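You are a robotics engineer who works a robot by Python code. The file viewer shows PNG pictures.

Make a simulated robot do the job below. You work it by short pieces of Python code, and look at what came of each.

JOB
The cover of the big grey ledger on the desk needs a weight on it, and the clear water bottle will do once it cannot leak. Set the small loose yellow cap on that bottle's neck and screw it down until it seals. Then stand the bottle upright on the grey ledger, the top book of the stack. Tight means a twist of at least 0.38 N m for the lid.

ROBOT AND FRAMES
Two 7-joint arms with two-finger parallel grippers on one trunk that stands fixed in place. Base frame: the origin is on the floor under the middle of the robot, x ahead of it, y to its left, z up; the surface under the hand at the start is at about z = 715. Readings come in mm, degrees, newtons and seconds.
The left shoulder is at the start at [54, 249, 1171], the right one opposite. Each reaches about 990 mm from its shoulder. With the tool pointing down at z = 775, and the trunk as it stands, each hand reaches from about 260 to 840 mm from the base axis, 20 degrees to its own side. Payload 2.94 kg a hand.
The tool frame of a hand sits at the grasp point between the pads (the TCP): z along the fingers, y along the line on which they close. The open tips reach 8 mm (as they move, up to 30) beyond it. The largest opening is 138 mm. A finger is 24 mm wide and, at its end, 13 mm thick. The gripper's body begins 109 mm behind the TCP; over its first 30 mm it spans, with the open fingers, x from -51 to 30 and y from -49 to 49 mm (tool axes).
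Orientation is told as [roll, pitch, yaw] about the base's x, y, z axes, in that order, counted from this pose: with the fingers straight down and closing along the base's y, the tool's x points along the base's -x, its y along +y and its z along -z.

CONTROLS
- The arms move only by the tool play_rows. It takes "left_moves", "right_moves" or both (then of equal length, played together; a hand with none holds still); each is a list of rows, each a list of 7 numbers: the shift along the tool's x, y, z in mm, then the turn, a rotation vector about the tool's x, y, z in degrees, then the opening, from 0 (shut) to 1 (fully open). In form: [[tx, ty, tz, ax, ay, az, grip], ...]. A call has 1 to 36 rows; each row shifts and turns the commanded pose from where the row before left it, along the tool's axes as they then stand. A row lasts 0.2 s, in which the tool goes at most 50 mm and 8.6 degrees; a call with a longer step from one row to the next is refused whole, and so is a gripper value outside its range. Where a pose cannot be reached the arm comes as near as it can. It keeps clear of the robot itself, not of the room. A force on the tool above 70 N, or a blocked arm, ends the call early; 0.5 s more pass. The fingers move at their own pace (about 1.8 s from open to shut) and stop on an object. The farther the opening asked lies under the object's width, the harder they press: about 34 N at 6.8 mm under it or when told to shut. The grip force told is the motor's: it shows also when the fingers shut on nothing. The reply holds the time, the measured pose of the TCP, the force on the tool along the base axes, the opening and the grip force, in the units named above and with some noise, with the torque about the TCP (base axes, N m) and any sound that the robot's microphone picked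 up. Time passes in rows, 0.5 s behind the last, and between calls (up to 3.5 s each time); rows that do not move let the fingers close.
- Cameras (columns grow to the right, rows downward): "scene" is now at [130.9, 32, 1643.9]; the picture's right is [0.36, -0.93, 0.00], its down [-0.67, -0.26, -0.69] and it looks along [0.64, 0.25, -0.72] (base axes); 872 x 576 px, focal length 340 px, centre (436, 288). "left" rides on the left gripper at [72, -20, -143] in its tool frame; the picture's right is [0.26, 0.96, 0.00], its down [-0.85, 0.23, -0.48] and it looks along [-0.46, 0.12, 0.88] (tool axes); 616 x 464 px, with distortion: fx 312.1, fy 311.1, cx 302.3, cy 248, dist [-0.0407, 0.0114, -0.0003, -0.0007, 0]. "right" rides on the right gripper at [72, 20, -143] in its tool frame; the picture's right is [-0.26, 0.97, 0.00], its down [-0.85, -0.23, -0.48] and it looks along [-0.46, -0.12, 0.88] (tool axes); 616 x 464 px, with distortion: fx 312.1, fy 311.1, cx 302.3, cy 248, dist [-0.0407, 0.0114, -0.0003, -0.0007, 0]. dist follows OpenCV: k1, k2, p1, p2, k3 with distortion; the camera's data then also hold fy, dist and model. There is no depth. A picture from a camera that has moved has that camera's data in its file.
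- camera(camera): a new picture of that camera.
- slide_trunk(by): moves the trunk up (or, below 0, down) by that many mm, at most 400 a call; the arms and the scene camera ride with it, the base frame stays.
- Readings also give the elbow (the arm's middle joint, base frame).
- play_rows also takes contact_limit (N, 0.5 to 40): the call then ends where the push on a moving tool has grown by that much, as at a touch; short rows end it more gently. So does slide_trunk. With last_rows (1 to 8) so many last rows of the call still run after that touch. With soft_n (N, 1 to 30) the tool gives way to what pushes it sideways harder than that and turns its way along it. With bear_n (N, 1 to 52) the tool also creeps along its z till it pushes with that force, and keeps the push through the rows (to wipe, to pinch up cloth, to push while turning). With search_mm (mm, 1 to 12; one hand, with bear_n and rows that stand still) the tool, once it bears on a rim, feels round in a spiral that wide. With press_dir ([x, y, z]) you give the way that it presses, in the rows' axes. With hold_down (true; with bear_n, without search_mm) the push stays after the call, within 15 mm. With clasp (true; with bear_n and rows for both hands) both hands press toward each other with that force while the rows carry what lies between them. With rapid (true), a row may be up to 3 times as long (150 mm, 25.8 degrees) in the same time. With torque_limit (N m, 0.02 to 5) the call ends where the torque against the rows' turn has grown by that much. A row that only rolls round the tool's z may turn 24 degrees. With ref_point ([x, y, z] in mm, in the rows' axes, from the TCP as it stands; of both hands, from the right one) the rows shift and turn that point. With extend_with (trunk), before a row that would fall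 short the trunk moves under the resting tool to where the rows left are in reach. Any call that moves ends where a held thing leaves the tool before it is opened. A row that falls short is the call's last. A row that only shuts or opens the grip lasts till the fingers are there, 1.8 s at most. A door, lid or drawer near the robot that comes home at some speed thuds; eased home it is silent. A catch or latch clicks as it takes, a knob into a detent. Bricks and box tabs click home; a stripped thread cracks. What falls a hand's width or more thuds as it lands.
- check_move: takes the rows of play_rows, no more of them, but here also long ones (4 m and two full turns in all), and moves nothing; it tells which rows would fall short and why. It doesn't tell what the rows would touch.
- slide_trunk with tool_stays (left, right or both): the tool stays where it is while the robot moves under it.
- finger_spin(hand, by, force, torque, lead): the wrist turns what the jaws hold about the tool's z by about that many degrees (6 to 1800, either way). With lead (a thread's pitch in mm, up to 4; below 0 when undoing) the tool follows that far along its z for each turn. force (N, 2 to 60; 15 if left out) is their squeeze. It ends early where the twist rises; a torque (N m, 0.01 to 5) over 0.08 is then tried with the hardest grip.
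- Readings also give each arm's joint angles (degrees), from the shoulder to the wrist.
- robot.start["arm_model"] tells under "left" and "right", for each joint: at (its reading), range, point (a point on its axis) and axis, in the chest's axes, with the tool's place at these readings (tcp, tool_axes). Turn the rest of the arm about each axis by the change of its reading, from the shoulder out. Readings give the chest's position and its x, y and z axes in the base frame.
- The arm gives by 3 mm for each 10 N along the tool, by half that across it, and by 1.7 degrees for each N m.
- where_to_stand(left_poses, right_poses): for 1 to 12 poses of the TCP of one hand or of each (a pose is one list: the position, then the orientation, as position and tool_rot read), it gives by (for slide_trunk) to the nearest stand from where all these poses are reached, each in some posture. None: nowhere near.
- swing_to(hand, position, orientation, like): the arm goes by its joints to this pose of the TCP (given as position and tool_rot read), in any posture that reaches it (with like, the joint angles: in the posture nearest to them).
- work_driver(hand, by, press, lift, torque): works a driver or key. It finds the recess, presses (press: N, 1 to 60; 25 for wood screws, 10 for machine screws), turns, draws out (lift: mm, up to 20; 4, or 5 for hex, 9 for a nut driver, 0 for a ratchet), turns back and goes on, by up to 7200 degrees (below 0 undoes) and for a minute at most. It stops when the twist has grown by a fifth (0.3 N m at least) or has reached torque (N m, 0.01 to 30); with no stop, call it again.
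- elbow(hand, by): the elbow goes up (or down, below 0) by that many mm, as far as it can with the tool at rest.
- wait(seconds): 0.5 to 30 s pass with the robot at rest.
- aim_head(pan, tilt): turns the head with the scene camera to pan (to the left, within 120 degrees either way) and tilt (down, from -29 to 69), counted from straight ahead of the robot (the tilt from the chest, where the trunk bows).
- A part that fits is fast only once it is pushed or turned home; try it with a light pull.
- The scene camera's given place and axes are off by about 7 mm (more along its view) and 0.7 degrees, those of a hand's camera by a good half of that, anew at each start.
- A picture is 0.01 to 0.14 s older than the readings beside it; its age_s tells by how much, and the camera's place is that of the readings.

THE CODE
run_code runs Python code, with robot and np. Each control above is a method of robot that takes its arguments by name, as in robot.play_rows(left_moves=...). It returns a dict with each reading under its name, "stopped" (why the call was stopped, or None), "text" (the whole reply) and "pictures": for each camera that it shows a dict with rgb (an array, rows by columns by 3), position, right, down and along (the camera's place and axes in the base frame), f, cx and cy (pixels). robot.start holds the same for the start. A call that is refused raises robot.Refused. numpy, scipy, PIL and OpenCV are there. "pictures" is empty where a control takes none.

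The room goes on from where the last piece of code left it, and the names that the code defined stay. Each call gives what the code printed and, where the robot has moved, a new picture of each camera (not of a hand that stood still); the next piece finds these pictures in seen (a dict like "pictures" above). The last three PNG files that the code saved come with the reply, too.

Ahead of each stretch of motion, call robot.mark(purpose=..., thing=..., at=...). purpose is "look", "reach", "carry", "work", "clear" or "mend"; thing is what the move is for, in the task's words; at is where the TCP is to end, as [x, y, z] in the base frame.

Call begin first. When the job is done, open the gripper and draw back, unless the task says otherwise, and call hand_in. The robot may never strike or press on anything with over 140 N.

Request:
begin()

```text
The code runs in /workdir/runs/start0.
time: 0.0
left_position: [420.0, 576.3, 1132.8]
left_tool_rot: [0.0, -0.1, -0.1]
left_force: [-0.7, -0.3, -0.3]
left_moment: [0.02, 0.01, 0.02]
left_grip_width: 138.1
left_grasp_force: 0.1
left_joint angles: [6.2, 99.0, 27.0, 106.4, 107.7, -113.5, 24.0]
left_elbow: [90.8, 614.9, 1245.4]
right_position: [507.0, 59.5, 1070.3]
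right_tool_rot: [0.0, -0.1, 0.1]
right_force: [-0.5, -0.2, 0.1]
right_moment: [0.0, 0.0, 0.0]
right_grip_width: 138.0
right_grasp_force: 0.1
right_joint angles: [102.3, 31.6, -67.0, 82.3, -80.4, 99.1, -106.6]
right_elbow: [441.0, -273.5, 1266.3]
trunk travel left (down, up): [-343.0, 391.0]
chest position: [32.6, 1.0, 1173.6]
chest axes: [[0.996, 0.0, -0.0898], [0.0, 1.0, -0.0004], [0.0898, 0.0004, 0.996]]
head pan, tilt: [21.3, 46.2]
at 0 s; pictures: scene, right, left
```

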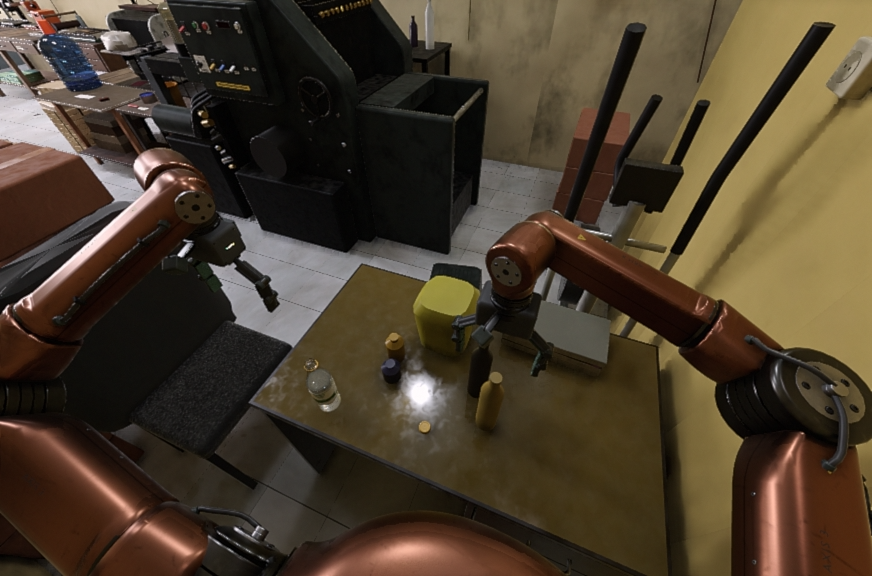

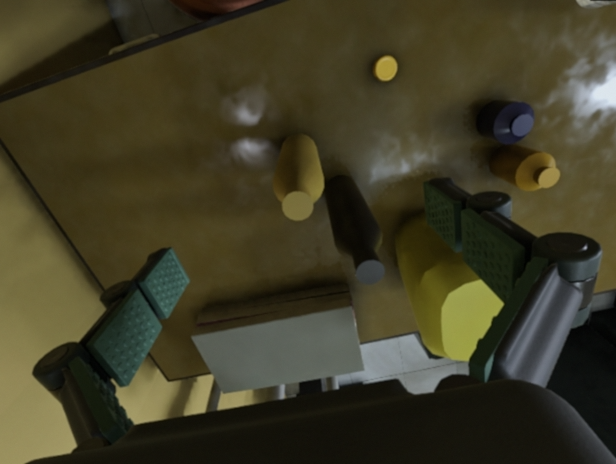

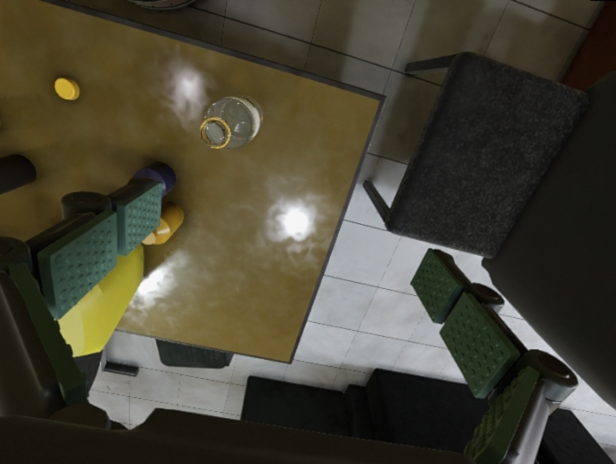

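```python
from PIL import Image
import cv2, json
S=robot.start
print(S.keys())
for k,p in S['pictures'].items():
    print(k,{a:b for a,b in p.items() if a!='rgb'})
print(S['arm_model'])
def crop(p,box,s,name):
    im=Image.fromarray(p['rgb']).crop(box); im=im.resize((im.width*s,im.height*s),Image.BICUBIC); im.save(name)
P0=S['pictures']
crop(P0['scene'],(280,320,460,450),6,'a.png')
crop(P0['left'],(170,70,290,170),8,'b.png')
crop(P0['scene'],(400,250,660,450),4,'c.png')
```

```text
dict_keys(['stopped', 'text', 'time', 'left_position', 'left_tool_rot', 'left_force', 'left_moment', 'left_grip_width', 'left_grasp_force', 'left_joint angles', 'left_elbow', 'right_position', 'right_tool_rot', 'right_force', 'right_moment', 'right_grip_width', 'right_grasp_force', 'right_joint angles', 'right_elbow', 'trunk travel left (down, up)', 'chest position', 'chest axes', 'head pan, tilt', 'pictures', 'arm_model'])
scene {'position': array([ 130.9,   32. , 1643.9]), 'right': array([ 3.639e-01, -9.314e-01,  3.000e-04]), 'down': array([-0.6728, -0.2631, -0.6915]), 'along': array([ 0.6442,  0.2515, -0.7224]), 'f': 340.2, 'cx': 436.0, 'cy': 288.0, 'age_s': 0.037}
right {'position': array([ 435.1,   78.9, 1213.9]), 'right': array([ 2.619e-01,  9.651e-01, -8.000e-04]), 'down': array([ 0.8484, -0.2298,  0.477 ]), 'along': array([ 0.4601, -0.1255, -0.879 ]), 'f': 312.1, 'cx': 302.3, 'cy': 248.0, 'fy': 311.1, 'dist': array([-0.0407,  0.0114, -0.0003, -0.0007,  0.    ]), 'model': 'radial', 'age_s': 0.029}
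left {'position': array([ 344.7,  556. , 1273.5]), 'right': array([-2.630e-01,  9.647e-01, -6.000e-04]), 'down': array([0.8486, 0.2317, 0.4756]), 'along': array([ 0.459 ,  0.1246, -0.8797]), 'f': 312.1, 'cx': 302.3, 'cy': 248.0, 'fy': 311.1, 'dist': array([-0.0407,  0.0114, -0.0003, -0.0007,  0.    ]), 'model': 'radial', 'age_s': 0.036}
{'left': {'at': [6.23, 98.99, 26.99, 106.38, 107.69, -113.49, 24.01], 'range': [[-66.0, 170.0], [-23.0, 147.0], [-147.0, 147.0], [2.0, 144.0], [-164.0, 164.0], [-115.0, 115.0], [-172.0, 172.0]], 'point': [[19.6, 174.5, 0.2], [22.0, 248.4, 0.3], [23.7, 359.3, 18.0], [54.3, 614.9, 76.3], [150.5, 602.8, 138.1], [364.8, 574.9, 251.5], [369.7, 574.9, 196.7]], 'axis': [[0.0001, -0.9552, -0.2959], [0.9941, -0.0321, 0.1039], [-0.0154, -0.9874, -0.1574], [0.5471, 0.1235, -0.8279], [-0.7986, 0.3733, -0.472], [-0.4052, -0.9135, -0.037], [-0.0898, -0.0005, 0.996]], 'slides': [False, False, False, False, False, False, False], 'tcp': [387.8, 575.0, -4.5], 'tool_axes': [[-0.996, -0.0001, -0.0898], [-0.0001, 1.0, 0.0005], [0.0898, 0.0005, -0.996]]}, 'right': {'at': [102.3, 31.63, -66.96, 82.32, -80.35, 99.14, -106.57], 'range': [[-66.0, 170.0], [-23.0, 147.0], [-147.0, 147.0], [2.0, 144.0], [-164.0, 164.0], [-115.0, 115.0], [-172.0, 172.0]], 'point': [[19.6, -175.4, 0.0], [41.0, -241.5, 25.3], [147.2, -261.5, 55.8], [399.7, -276.9, 131.5], [458.2, -182.0, 159.7], [458.2, 59.1, 197.3], [463.1, 59.1, 142.6]], 'axis': [[-0.0001, -0.9555, 0.2951], [0.2133, -0.2883, -0.9335], [0.9461, -0.1773, 0.271], [-0.2916, -0.1029, 0.951], [0.2659, 0.9463, 0.1839], [-0.9547, 0.285, -0.0857], [0.0896, 0.0006, -0.996]], 'slides': [False, False, False, False, False, False, False], 'tcp': [481.2, 59.2, -58.6], 'tool_axes': [[-0.996, -0.0002, -0.0896], [-0.0003, 1.0, 0.0005],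 [0.0896, 0.0006, -0.996]]}}
at 0 s; pictures: a.png, b.png, c.png
```

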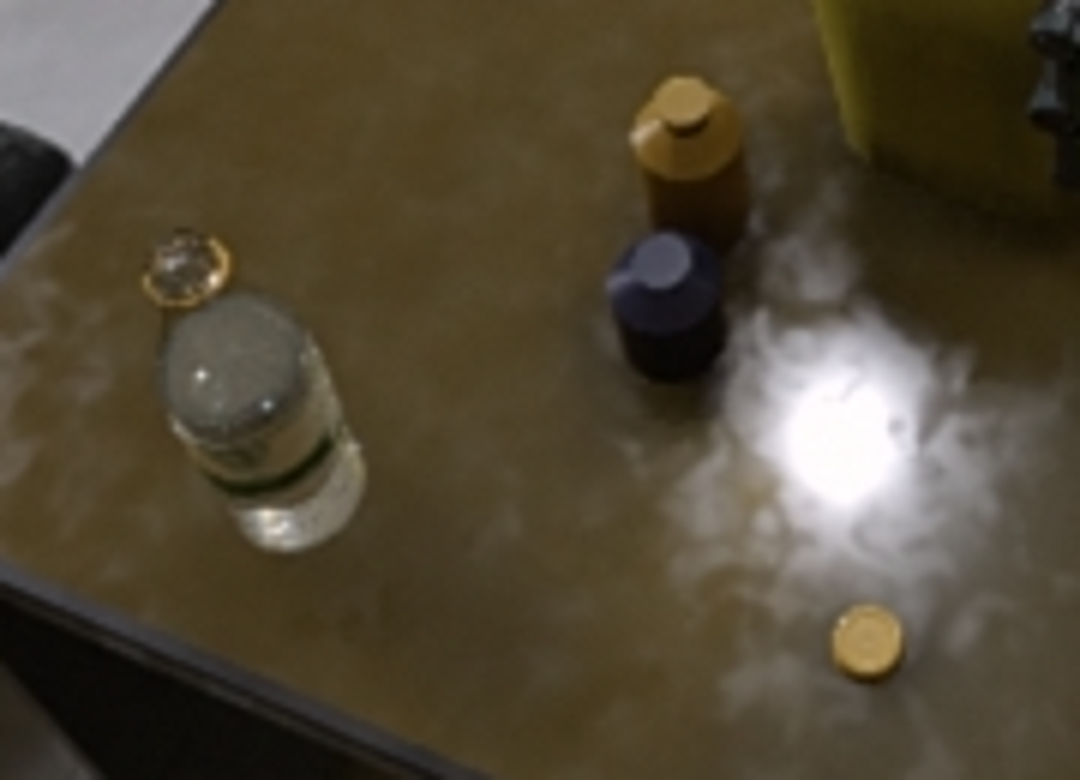

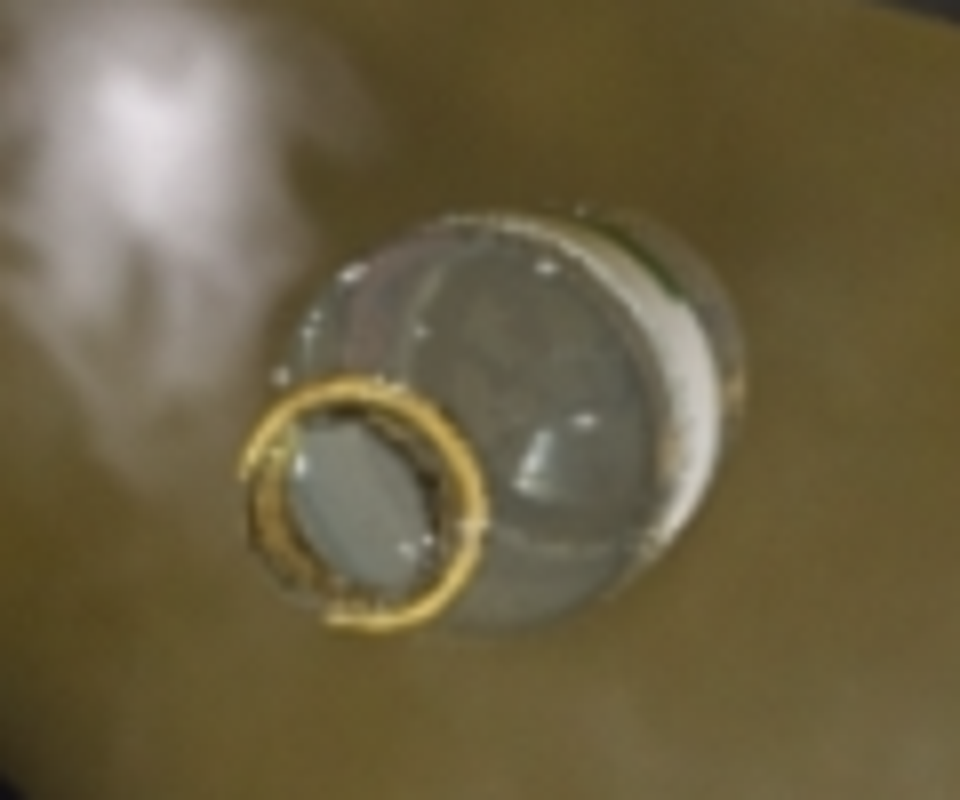

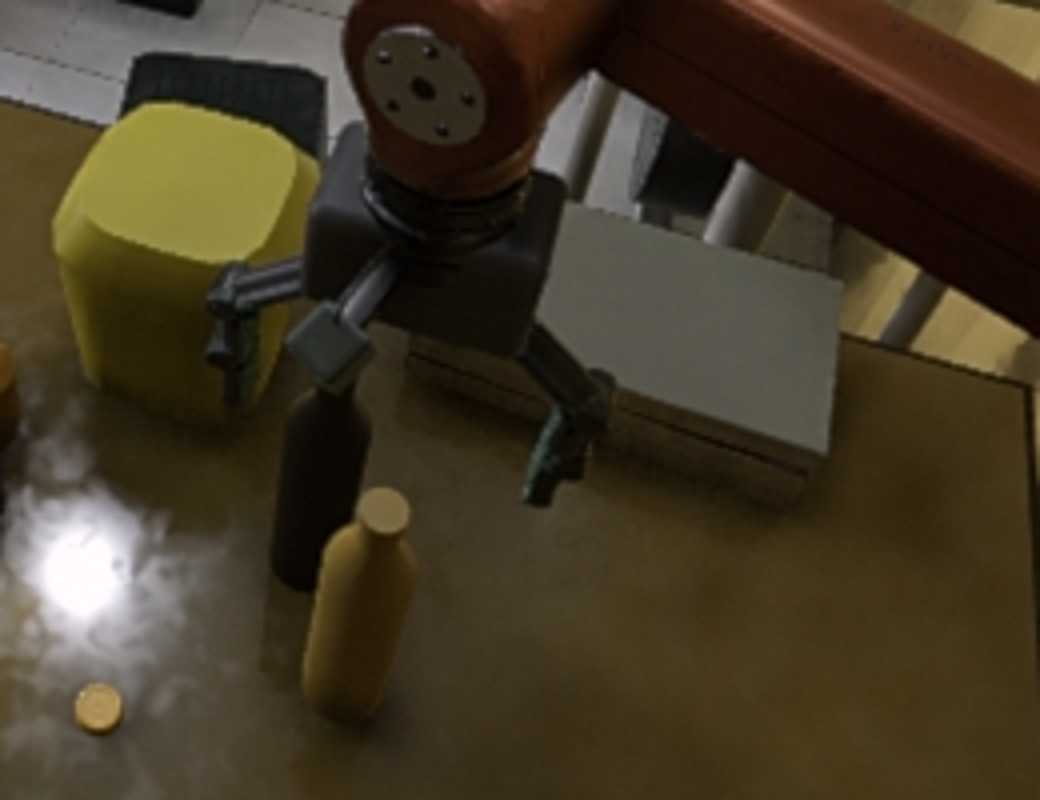

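```python
from scipy.spatial.transform import Rotation as Rot
def ray(p,u,v):
    if 'dist' in p:
        K=np.array([[p['f'],0,p['cx']],[0,p['fy'],p['cy']],[0,0,1]])
        x,y=cv2.undistortPoints(np.array([[[u,v]]],float),K,np.array(p['dist']))[0,0]
    else:
        x,y=(u-p['cx'])/p['f'],(v-p['cy'])/p['f']
    d=p['along']+x*p['right']+y*p['down']
    return np.array(p['position'],float),d/np.linalg.norm(d)
def onz(p,u,v,z):
    o,d=ray(p,u,v); return o+d*(z-o[2])/d[2]
def proj(p,X):
    X=np.atleast_2d(X)-p['position']
    c=np.stack([X@p['right'],X@p['down'],X@p['along']],1)
    if 'dist' in p:
        K=np.array([[p['f'],0,p['cx']],[0,p['fy'],p['cy']],[0,0,1]])
        return cv2.projectPoints(c,np.zeros(3),np.zeros(3),K,np.array(p['dist']))[0][:,0]
    return np.stack([p['cx']+p['f']*c[:,0]/c[:,2],p['cy']+p['f']*c[:,1]/c[:,2]],1)
def tri(*obs):
    A=np.zeros((3,3));b=np.zeros(3);rs=[]
    for p,u,v in obs:
        o,d=ray(p,u,v);M=np.eye(3)-np.outer(d,d);A+=M;b+=M@o;rs.append((o,M))
    X=np.linalg.solve(A,b)
    return X.round(1),[round(float(np.linalg.norm(M@(X-o))),1) for o,M in rs]
s,l,r=P0['scene'],P0['left'],P0['right']
print('cap',tri((s,424.2,426.0),(l,65.5,88.5),(r,385.5,68)))
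print('cap',tri((l,65.5,88.5),(r,385.5,68)))
print('ring',tri((s,310.7,364.8),(l,215.2,132.5)))
print('bottle base',onz(s,329,400,715), onz(l,242,116,715))
print('yellow bottle top',tri((s,495.5,377.5),(r,297,206)))
print('dark bottle top r', [onz(r,369.5,271.5,z) for z in (900,950)], 'base',onz(s,476,390,715))
print('blue',tri((s,390,363),(r,521,125)))
print('orange',tri((s,393.5,336.5),(r,548,177)))
print('book corners', tri((s,606.5,363.5),(r,192.5,336)), tri((s,610,321),(r,223,392)))
for z in (780,800):
  print([onz(r,u,v,z).round() for u,v in [(192.5,336),(223,392),(362,371),(352,307)]])
print('desk', [onz(s,u,v,715).round() for u,v in [(250,403),(361,264),(658,346),(667,576)]])
print('desk', [onz(l,u,v,715).round() for u,v in [(385,96),(292,363)]],tri((s,249,403),(l,385,96)),tri((s,361,264),(l,292,363)))
crop(r,(170,260,400,420),5,'a.png')
crop(r,(355,40,415,100),12,'b.png')
crop(l,(35,58,95,118),12,'c.png')
```

```text
cap (array([451.9, 193.4, 729.7]), [5.6, 3.1, 3.3])
cap (array([449.5, 193.1, 725.6]), [0.6, 0.6])
ring (array([422.5, 475.7, 916.1]), [5.0, 5.0])
bottle base [432.25440193 479.588817   715.        ] [420.66804959 472.35122861 715.        ]
yellow bottle top (array([524.3,  48.3, 971. ]), [2.4, 2.4])
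dark bottle top r [array([651.39140319, 103.26645963, 900.        ]), array([616.93912489,  99.38521407, 950.        ])] base [615.75145964  95.05053995 715.        ]
blue (array([554.9, 334.7, 805.1]), [4.7, 4.7])
orange (array([623.7, 356.6, 830. ]), [5.1, 5.1])
book corners (array([ 803.4, -241. ,  769.5]), [3.0, 3.0]) (array([ 972.4, -245.4,  771.6]), [3.1, 3.1])
[array([ 791., -232.,  780.]), array([ 958., -239.,  780.]), array([970.,  59., 780.]), array([800.,  71., 780.])]
[array([ 775., -218.,  800.]), array([ 934., -225.,  800.]), array([945.,  60., 800.]), array([783.,  71., 800.])]
desk [array([342., 685., 715.]), array([974., 687., 715.]), array([ 979., -412.,  715.]), array([ 359., -397.,  715.])]
desk [array([329., 691., 715.]), array([967., 698., 715.])] (array([334.7, 685.9, 721.8]), [6.2, 6.2]) (array([996.1, 704.8, 689.7]), [0.6, 0.6])
at 0 s; pictures: a.png, b.png, c.png
```

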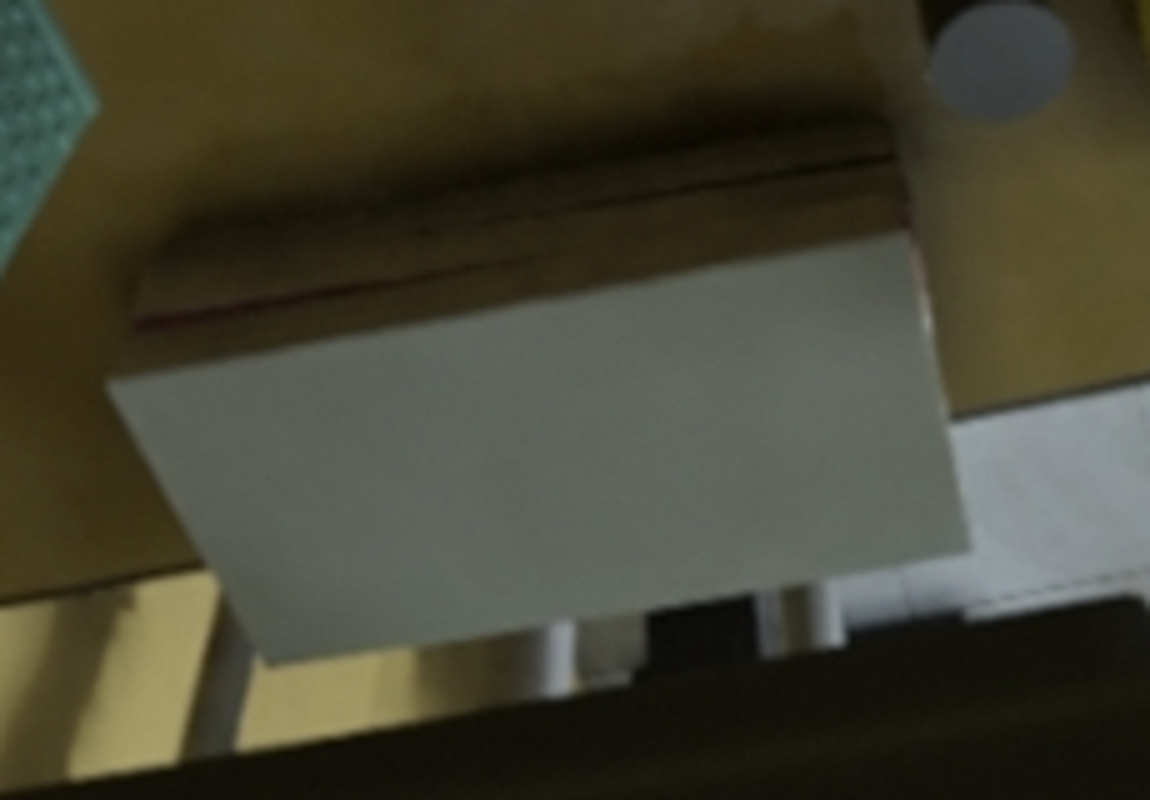

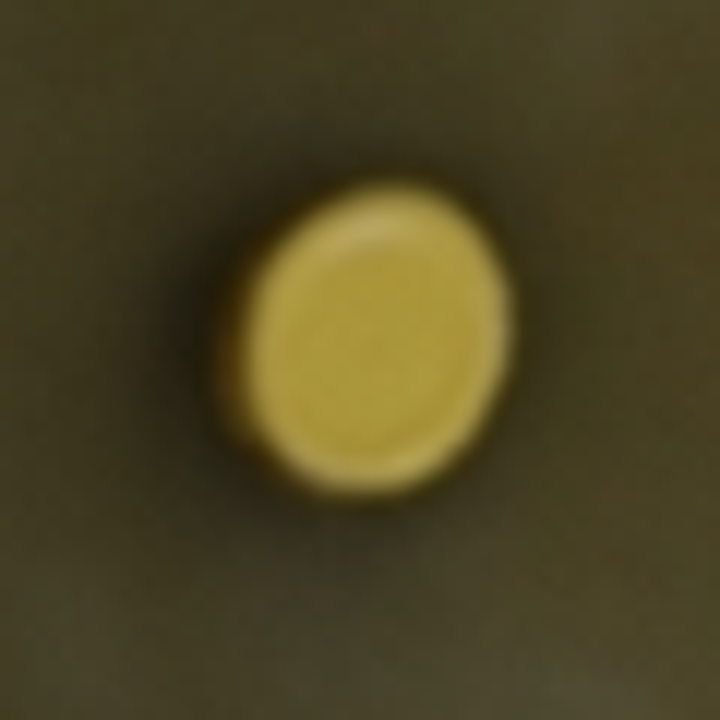

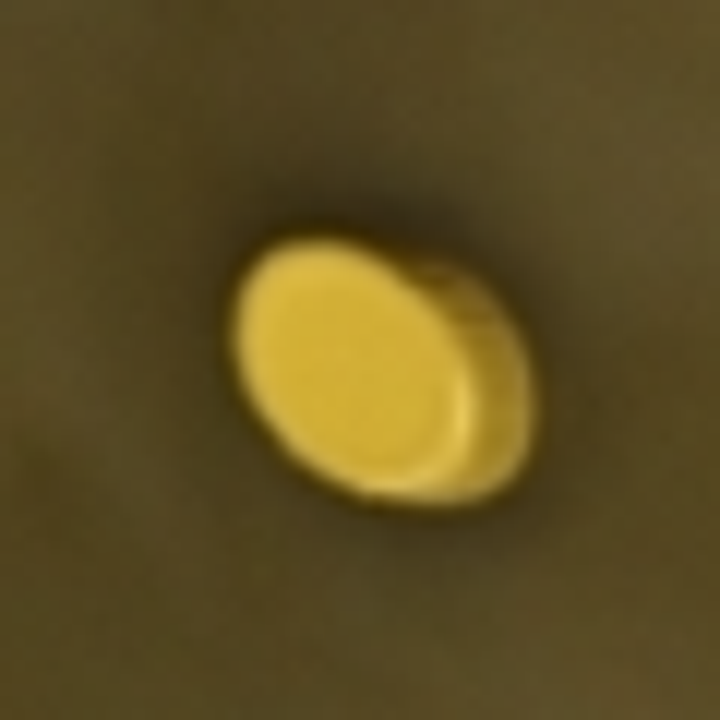

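```python
R0=np.diag([-1.,1,-1])
def rpy2R(a): return Rot.from_euler('xyz',a,degrees=True).as_matrix()@R0
def R2rpy(R): return Rot.from_matrix(R@R0.T).as_euler('xyz',degrees=True)
def side(yaw,pitch):
    y,p=np.radians([yaw,pitch])
    z=np.array([np.cos(p)*np.cos(y),np.cos(p)*np.sin(y),-np.sin(p)])
    x=np.array([np.sin(p)*np.cos(y),np.sin(p)*np.sin(y),np.cos(p)])
    return np.stack([x,np.cross(z,x),z],1)
def down(yaw): return rpy2R([0,0,yaw])
def pose(p,R): return [float(a) for a in p]+[float(a) for a in R2rpy(R)]
for name,kw in [('R hold',dict(right_poses=[pose([422,474,820],side(75,15))])),
                ('R ledger',dict(right_poses=[pose([875,-85,880],side(10,15))])),
                ('L cap',dict(left_poses=[pose([450,193,725],down(0)),pose([422,474,930],down(110))])),
                ('R over bottle',dict(right_poses=[pose([422,474,930],down(0))]))]:
    print(name,robot.where_to_stand(**kw)['text'])
def avgpic(cam,n=6):
    ps=[robot.camera(camera=cam)['pictures'][cam] for i in range(n)]
    p=dict(ps[-1]); p['f32']=np.mean([q['rgb'].astype(np.float32) for q in ps],0); p['rgb']=p['f32'].round().astype(np.uint8)
    for k in ('position','right','down','along'): p[k]=np.mean([q[k] for q in ps],0)
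    return p
A0={c:avgpic(c) for c in ('scene','left','right')}
print(robot.camera(camera='left')['text'])
for c in A0: print(A0[c]['position'],A0[c]['along'])
crop(A0['scene'],(285,345,365,425),12,'a.png')
crop(A0['left'],(185,85,275,160),12,'b.png')
```

```text
R hold by: -100.0
R ledger by: -100.0
L cap by: 0.0
R over bottle by: None
taken
[ 130.9   32.  1643.9] [ 0.6442  0.2515 -0.7224]
[ 344.7  556.  1273.5] [ 0.459   0.1246 -0.8797]
[ 435.1   78.9 1213.9] [ 0.4601 -0.1255 -0.879 ]
at 0 s; pictures: scene, a.png, b.png
```

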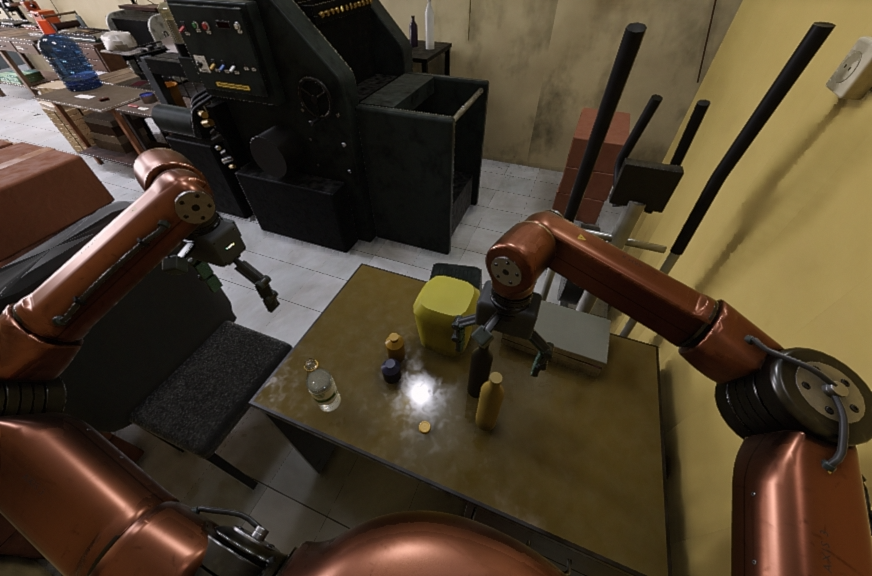

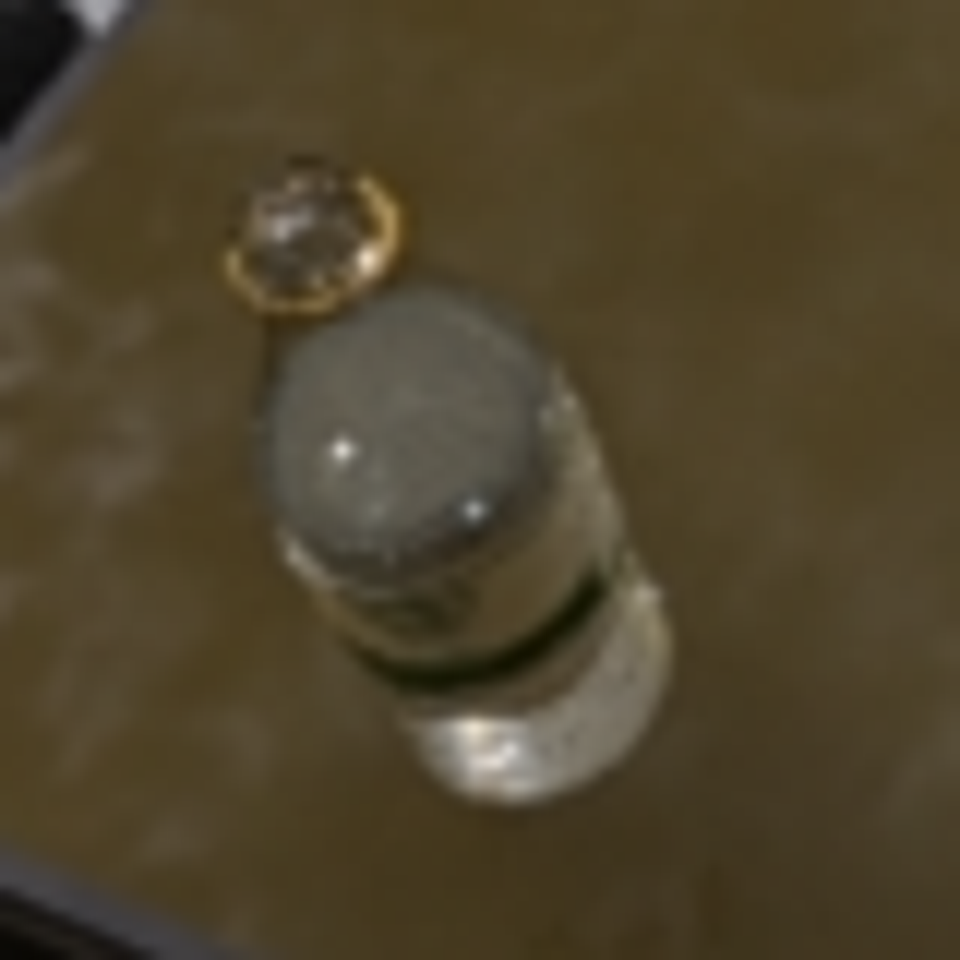

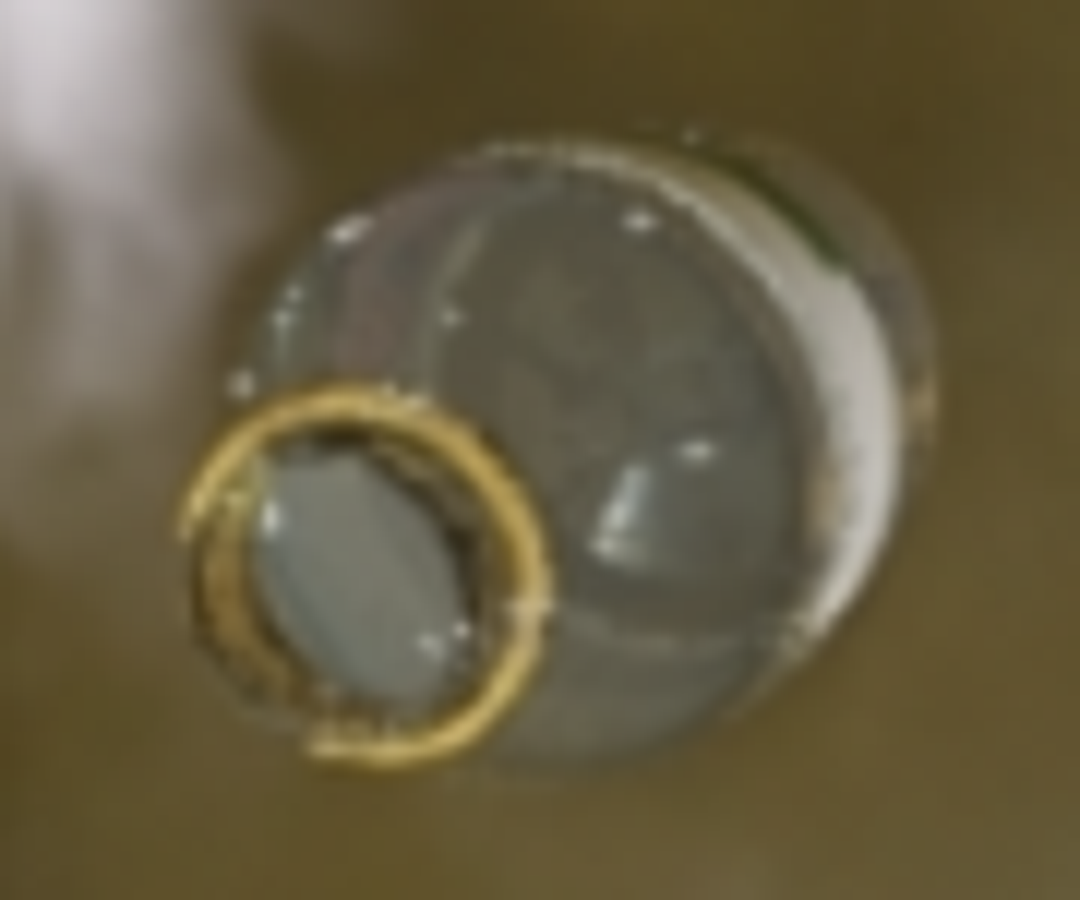

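```python
from PIL import ImageDraw
from scipy.optimize import least_squares
def circ(c,r,n=72):
    t=np.linspace(0,2*np.pi,n); return np.stack([c[0]+r*np.cos(t),c[1]+r*np.sin(t),np.full(n,c[2],float)],1)
def over(p,box,s,curves,name,gain=1.0):
    a=np.clip(p['rgb'].astype(float)*gain,0,255).astype(np.uint8)
    im=Image.fromarray(a).crop(box); im=im.resize((im.width*s,im.height*s),Image.BICUBIC); d=ImageDraw.Draw(im)
    for C in curves:
        q=(proj(p,C)+0.5-np.array(box[:2]))*s
        d.line([tuple(x) for x in q],fill=(255,0,0),width=1)
    im.save(name)
s,l,r=A0['scene'],A0['left'],A0['right']
def px(box,s,u,v): return box[0]+u/s-0.5, box[1]+v/s-0.5
bs=(285,345,365,425); bl=(185,85,275,160)
print(tri((s,*px(bs,314,242)),(l,*px(bl,367,578))))
for z in (895,905,915): print(z,onz(s,*px(bs,314,242),z),onz(l,*px(bl,367,578),z))
print(onz(s,*px(bs,535,672),715))
cs=onz(s,*px(bs,314,242),905); cl=onz(l,*px(bl,367,578),905)
over(s,bs,12,[circ(cs,17.5)]+[circ([cs[0],cs[1],z],32) for z in (715,780,840)],'a.png')
over(l,bl,12,[circ(cl,17.5)]+[circ([cl[0],cl[1],z],32) for z in (715,780,840)],'b.png')
AM=S['arm_model']
def fk(h,q,cp,ca):
    m=AM[h]; pts=np.array(m['point']); ax=np.array(m['axis']); dq=np.radians(np.array(q)-m['at'])
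    R=np.eye(3); t=np.zeros(3); out=[]
    for i in range(7):
        out.append(R@pts[i]+t)
        Ri=Rot.from_rotvec(ax[i]/np.linalg.norm(ax[i])*dq[i]).as_matrix()
        t=R@(pts[i]-Ri@pts[i])+t; R=R@Ri
    out.append(R@np.array(m['tcp'])+t)
    C=np.array(ca).T
    return np.array(out)@C.T+cp, C@R@np.array(m['tool_axes']).T
for h in ('left','right'):
    P,R=fk(h,S[h+'_joint angles'],np.array(S['chest position']),S['chest axes']); print(P.round(),R.round(2))
def rows_between(poses,grips):
    rows=[]
    for (p0,Ra),(p1,Rb),g in zip(poses[:-1],poses[1:],grips):
        rows.append([float(x) for x in list(Ra.T@(np.array(p1)-p0))+list(Rot.from_matrix(Ra.T@Rb).as_rotvec(degrees=True))+[g]])
    return rows
def cur(st,h): return np.array(st[h+'_position'],float),rpy2R(st[h+'_tool_rot'])
for yaw,pit in [(75,15),(70,25),(65,30)]:
    Rr=side(yaw,pit); g=np.array([422,474,820.])
    ps=[cur(S,'right'),(g-120*Rr[:,2]+[0,0,100],Rr),(g-100*Rr[:,2],Rr),(g,Rr),(g+[0,0,300],Rr),(np.array([840,-85,1120.]),side(10,pit)),(np.array([870,-85,880.]),side(10,pit))]
    print(yaw,pit,robot.check_move(right_moves=rows_between(ps,[1]*9))['text'])
```

```text
Traceback (most recent call last):
  File "code4", line 16, in <module>
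    print(tri((s,*px(bs,314,242)),(l,*px(bl,367,578))))
                  ~~^^^^^^^^^^^^
TypeError: px() missing 1 required positional argument: 'v'
at 0 s; pictures: none, as the robot has not moved
```

```python
def px(box,u,v,s=12): return box[0]+u/s-0.5, box[1]+v/s-0.5
print(tri((s,*px(bs,314,242)),(l,*px(bl,367,578))))
for z in (895,905,915): print(z,onz(s,*px(bs,314,242),z),onz(l,*px(bl,367,578),z))
print(onz(s,*px(bs,535,672),715))
cs=onz(s,*px(bs,314,242),905); cl=onz(l,*px(bl,367,578),905)
over(s,bs,12,[circ(cs,17.5)]+[circ([cs[0],cs[1],z],32) for z in (715,780,840)],'a.png')
over(l,bl,12,[circ(cl,17.5)]+[circ([cl[0],cl[1],z],32) for z in (715,780,840)],'b.png')
AM=S['arm_model']
def fk(h,q,cp,ca):
    m=AM[h]; pts=np.array(m['point']); ax=np.array(m['axis']); dq=np.radians(np.array(q)-m['at'])
    R=np.eye(3); t=np.zeros(3); out=[]
    for i in range(7):
        out.append(R@pts[i]+t)
        Ri=Rot.from_rotvec(ax[i]/np.linalg.norm(ax[i])*dq[i]).as_matrix()
        t=R@(pts[i]-Ri@pts[i])+t; R=R@Ri
    out.append(R@np.array(m['tcp'])+t)
    C=np.array(ca).T
    return np.array(out)@C.T+cp, C@R@np.array(m['tool_axes']).T
for h in ('left','right'):
    P,R=fk(h,S[h+'_joint angles'],np.array(S['chest position']),S['chest axes']); print(P.round(),R.round(2))
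def rows_between(poses,grips):
    rows=[]
    for (p0,Ra),(p1,Rb),g in zip(poses[:-1],poses[1:],grips):
        rows.append([float(x) for x in list(Ra.T@(np.array(p1)-p0))+list(Rot.from_matrix(Ra.T@Rb).as_rotvec(degrees=True))+[g]])
    return rows
def cur(st,h): return np.array(st[h+'_position'],float),rpy2R(st[h+'_tool_rot'])
for yaw,pit in [(75,15),(70,25),(65,30)]:
    Rr=side(yaw,pit); g=np.array([422,474,820.])
    ps=[cur(S,'right'),(g-120*Rr[:,2]+[0,0,100],Rr),(g-100*Rr[:,2],Rr),(g,Rr),(g+[0,0,300],Rr),(np.array([840,-85,1120.]),side(10,pit)),(np.array([870,-85,880.]),side(10,pit))]
    print(yaw,pit,robot.check_move(right_moves=rows_between(ps,[1]*9))['text'])
```

```text
(array([422.6, 475.7, 916.5]), [5.0, 5.0])
895 [436.57894358 488.45002473 895.        ] [422.04419845 472.40410348 895.        ]
905 [432.49723783 482.35508516 905.        ] [420.0007586  474.61271369 905.        ]
915 [428.41553208 476.26014558 915.        ] [417.95731875 476.82132391 915.        ]
[431.05379853 478.51016332 715.        ]
[[  52.  176. 1172.]
 [  55.  249. 1172.]
 [  58.  360. 1189.]
 [  93.  616. 1245.]
 [ 195.  604. 1297.]
 [ 419.  576. 1391.]
 [ 418.  576. 1336.]
 [ 418.  576. 1134.]] [[-1.  0. -0.]
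 [ 0.  1.  0.]
 [ 0.  0. -1.]]
[[  52. -174. 1172.]
 [  76. -240. 1195.]
 [ 184. -260. 1216.]
 [ 443. -276. 1269.]
 [ 503. -181. 1291.]
 [ 507.   60. 1329.]
 [ 507.   60. 1274.]
 [ 507.   60. 1072.]] [[-1. -0.  0.]
 [-0.  1. -0.]
 [-0. -0. -1.]]
75 15 every row is in reach
70 25 every row is in reach
65 30 every row is in reach
at 0 s; pictures: scene, a.png, b.png
```

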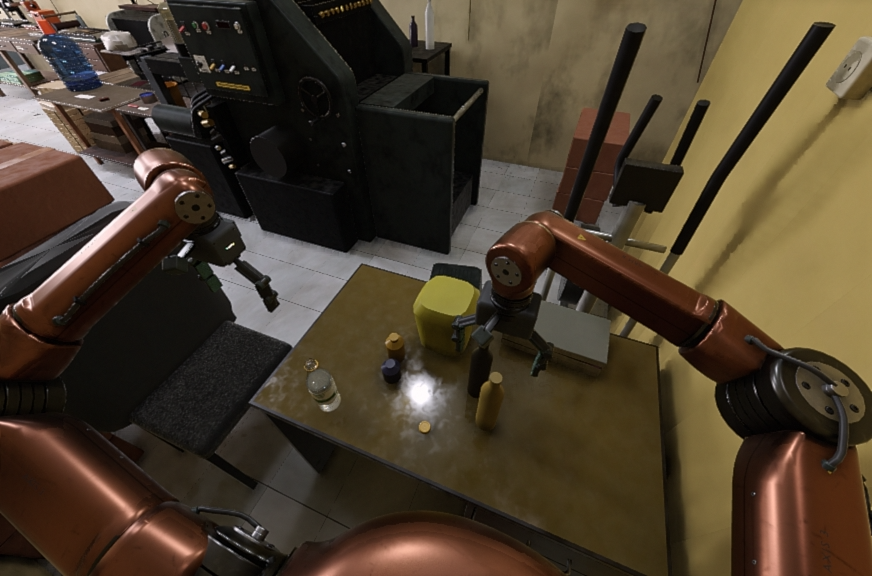

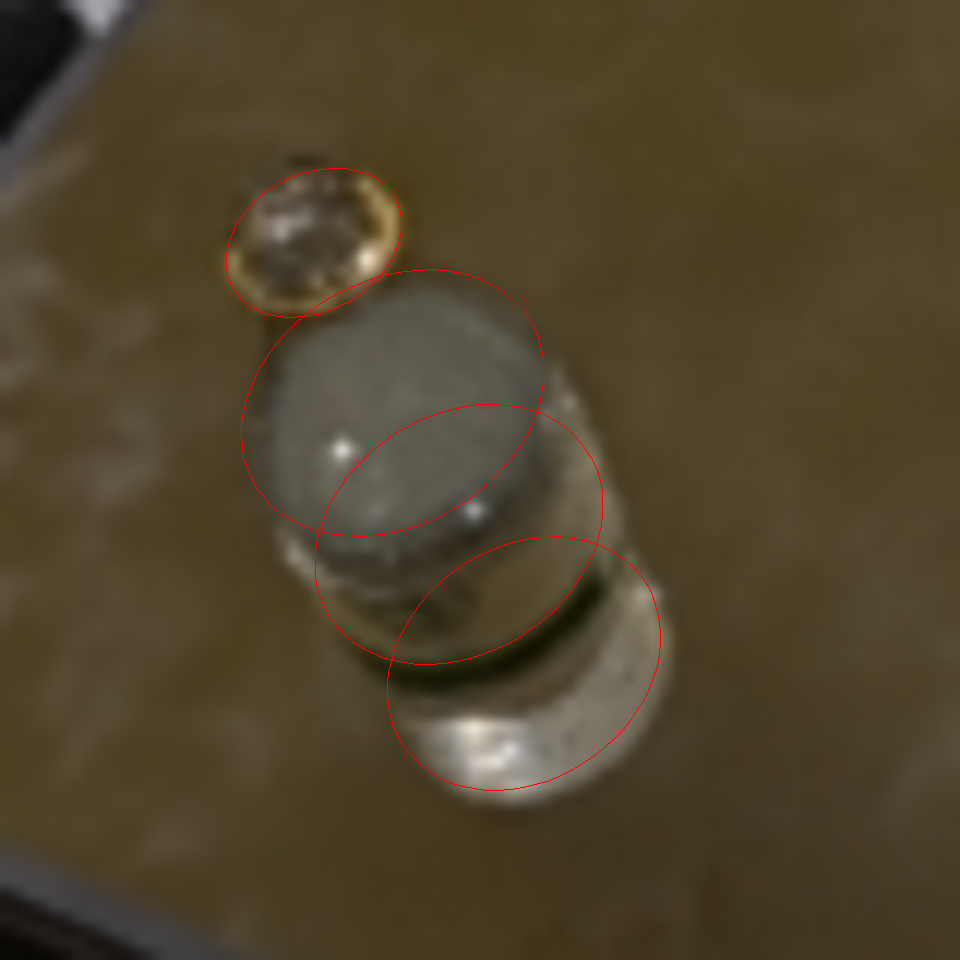

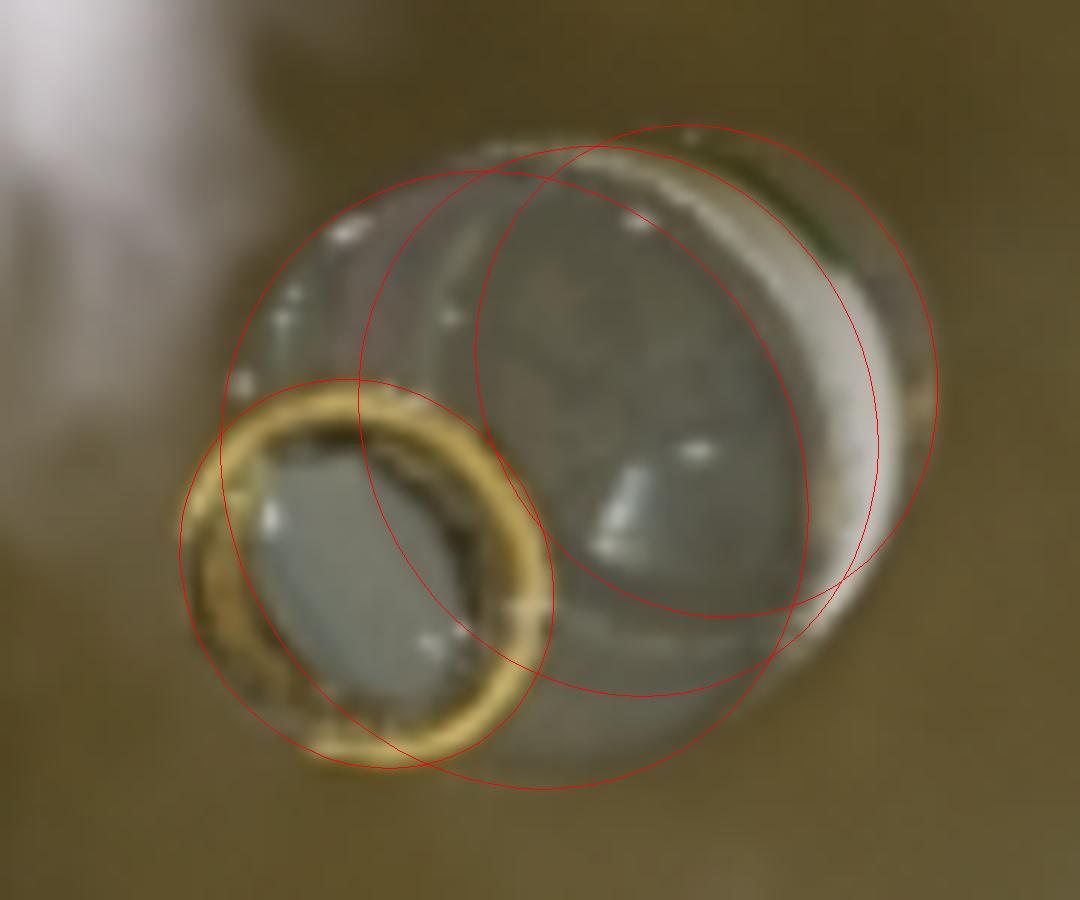

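```python
over(s,(560,180,800,420),4,[],'a.png',1.6)
over(s,(620,380,820,576),4,[],'b.png',2.5)
over(r,(0,0,616,464),2,[],'c.png',1.8)
print('yellow tub', tri((s,421,303.5),(r,505,305)), tri((s,460,315),(r,441,296)))
```

```text
yellow tub (array([810.7, 327.6, 814.7]), [24.2, 24.2]) (array([759.8, 201.6, 848.2]), [2.0, 2.0])
at 0 s; pictures: a.png, b.png, c.png
```

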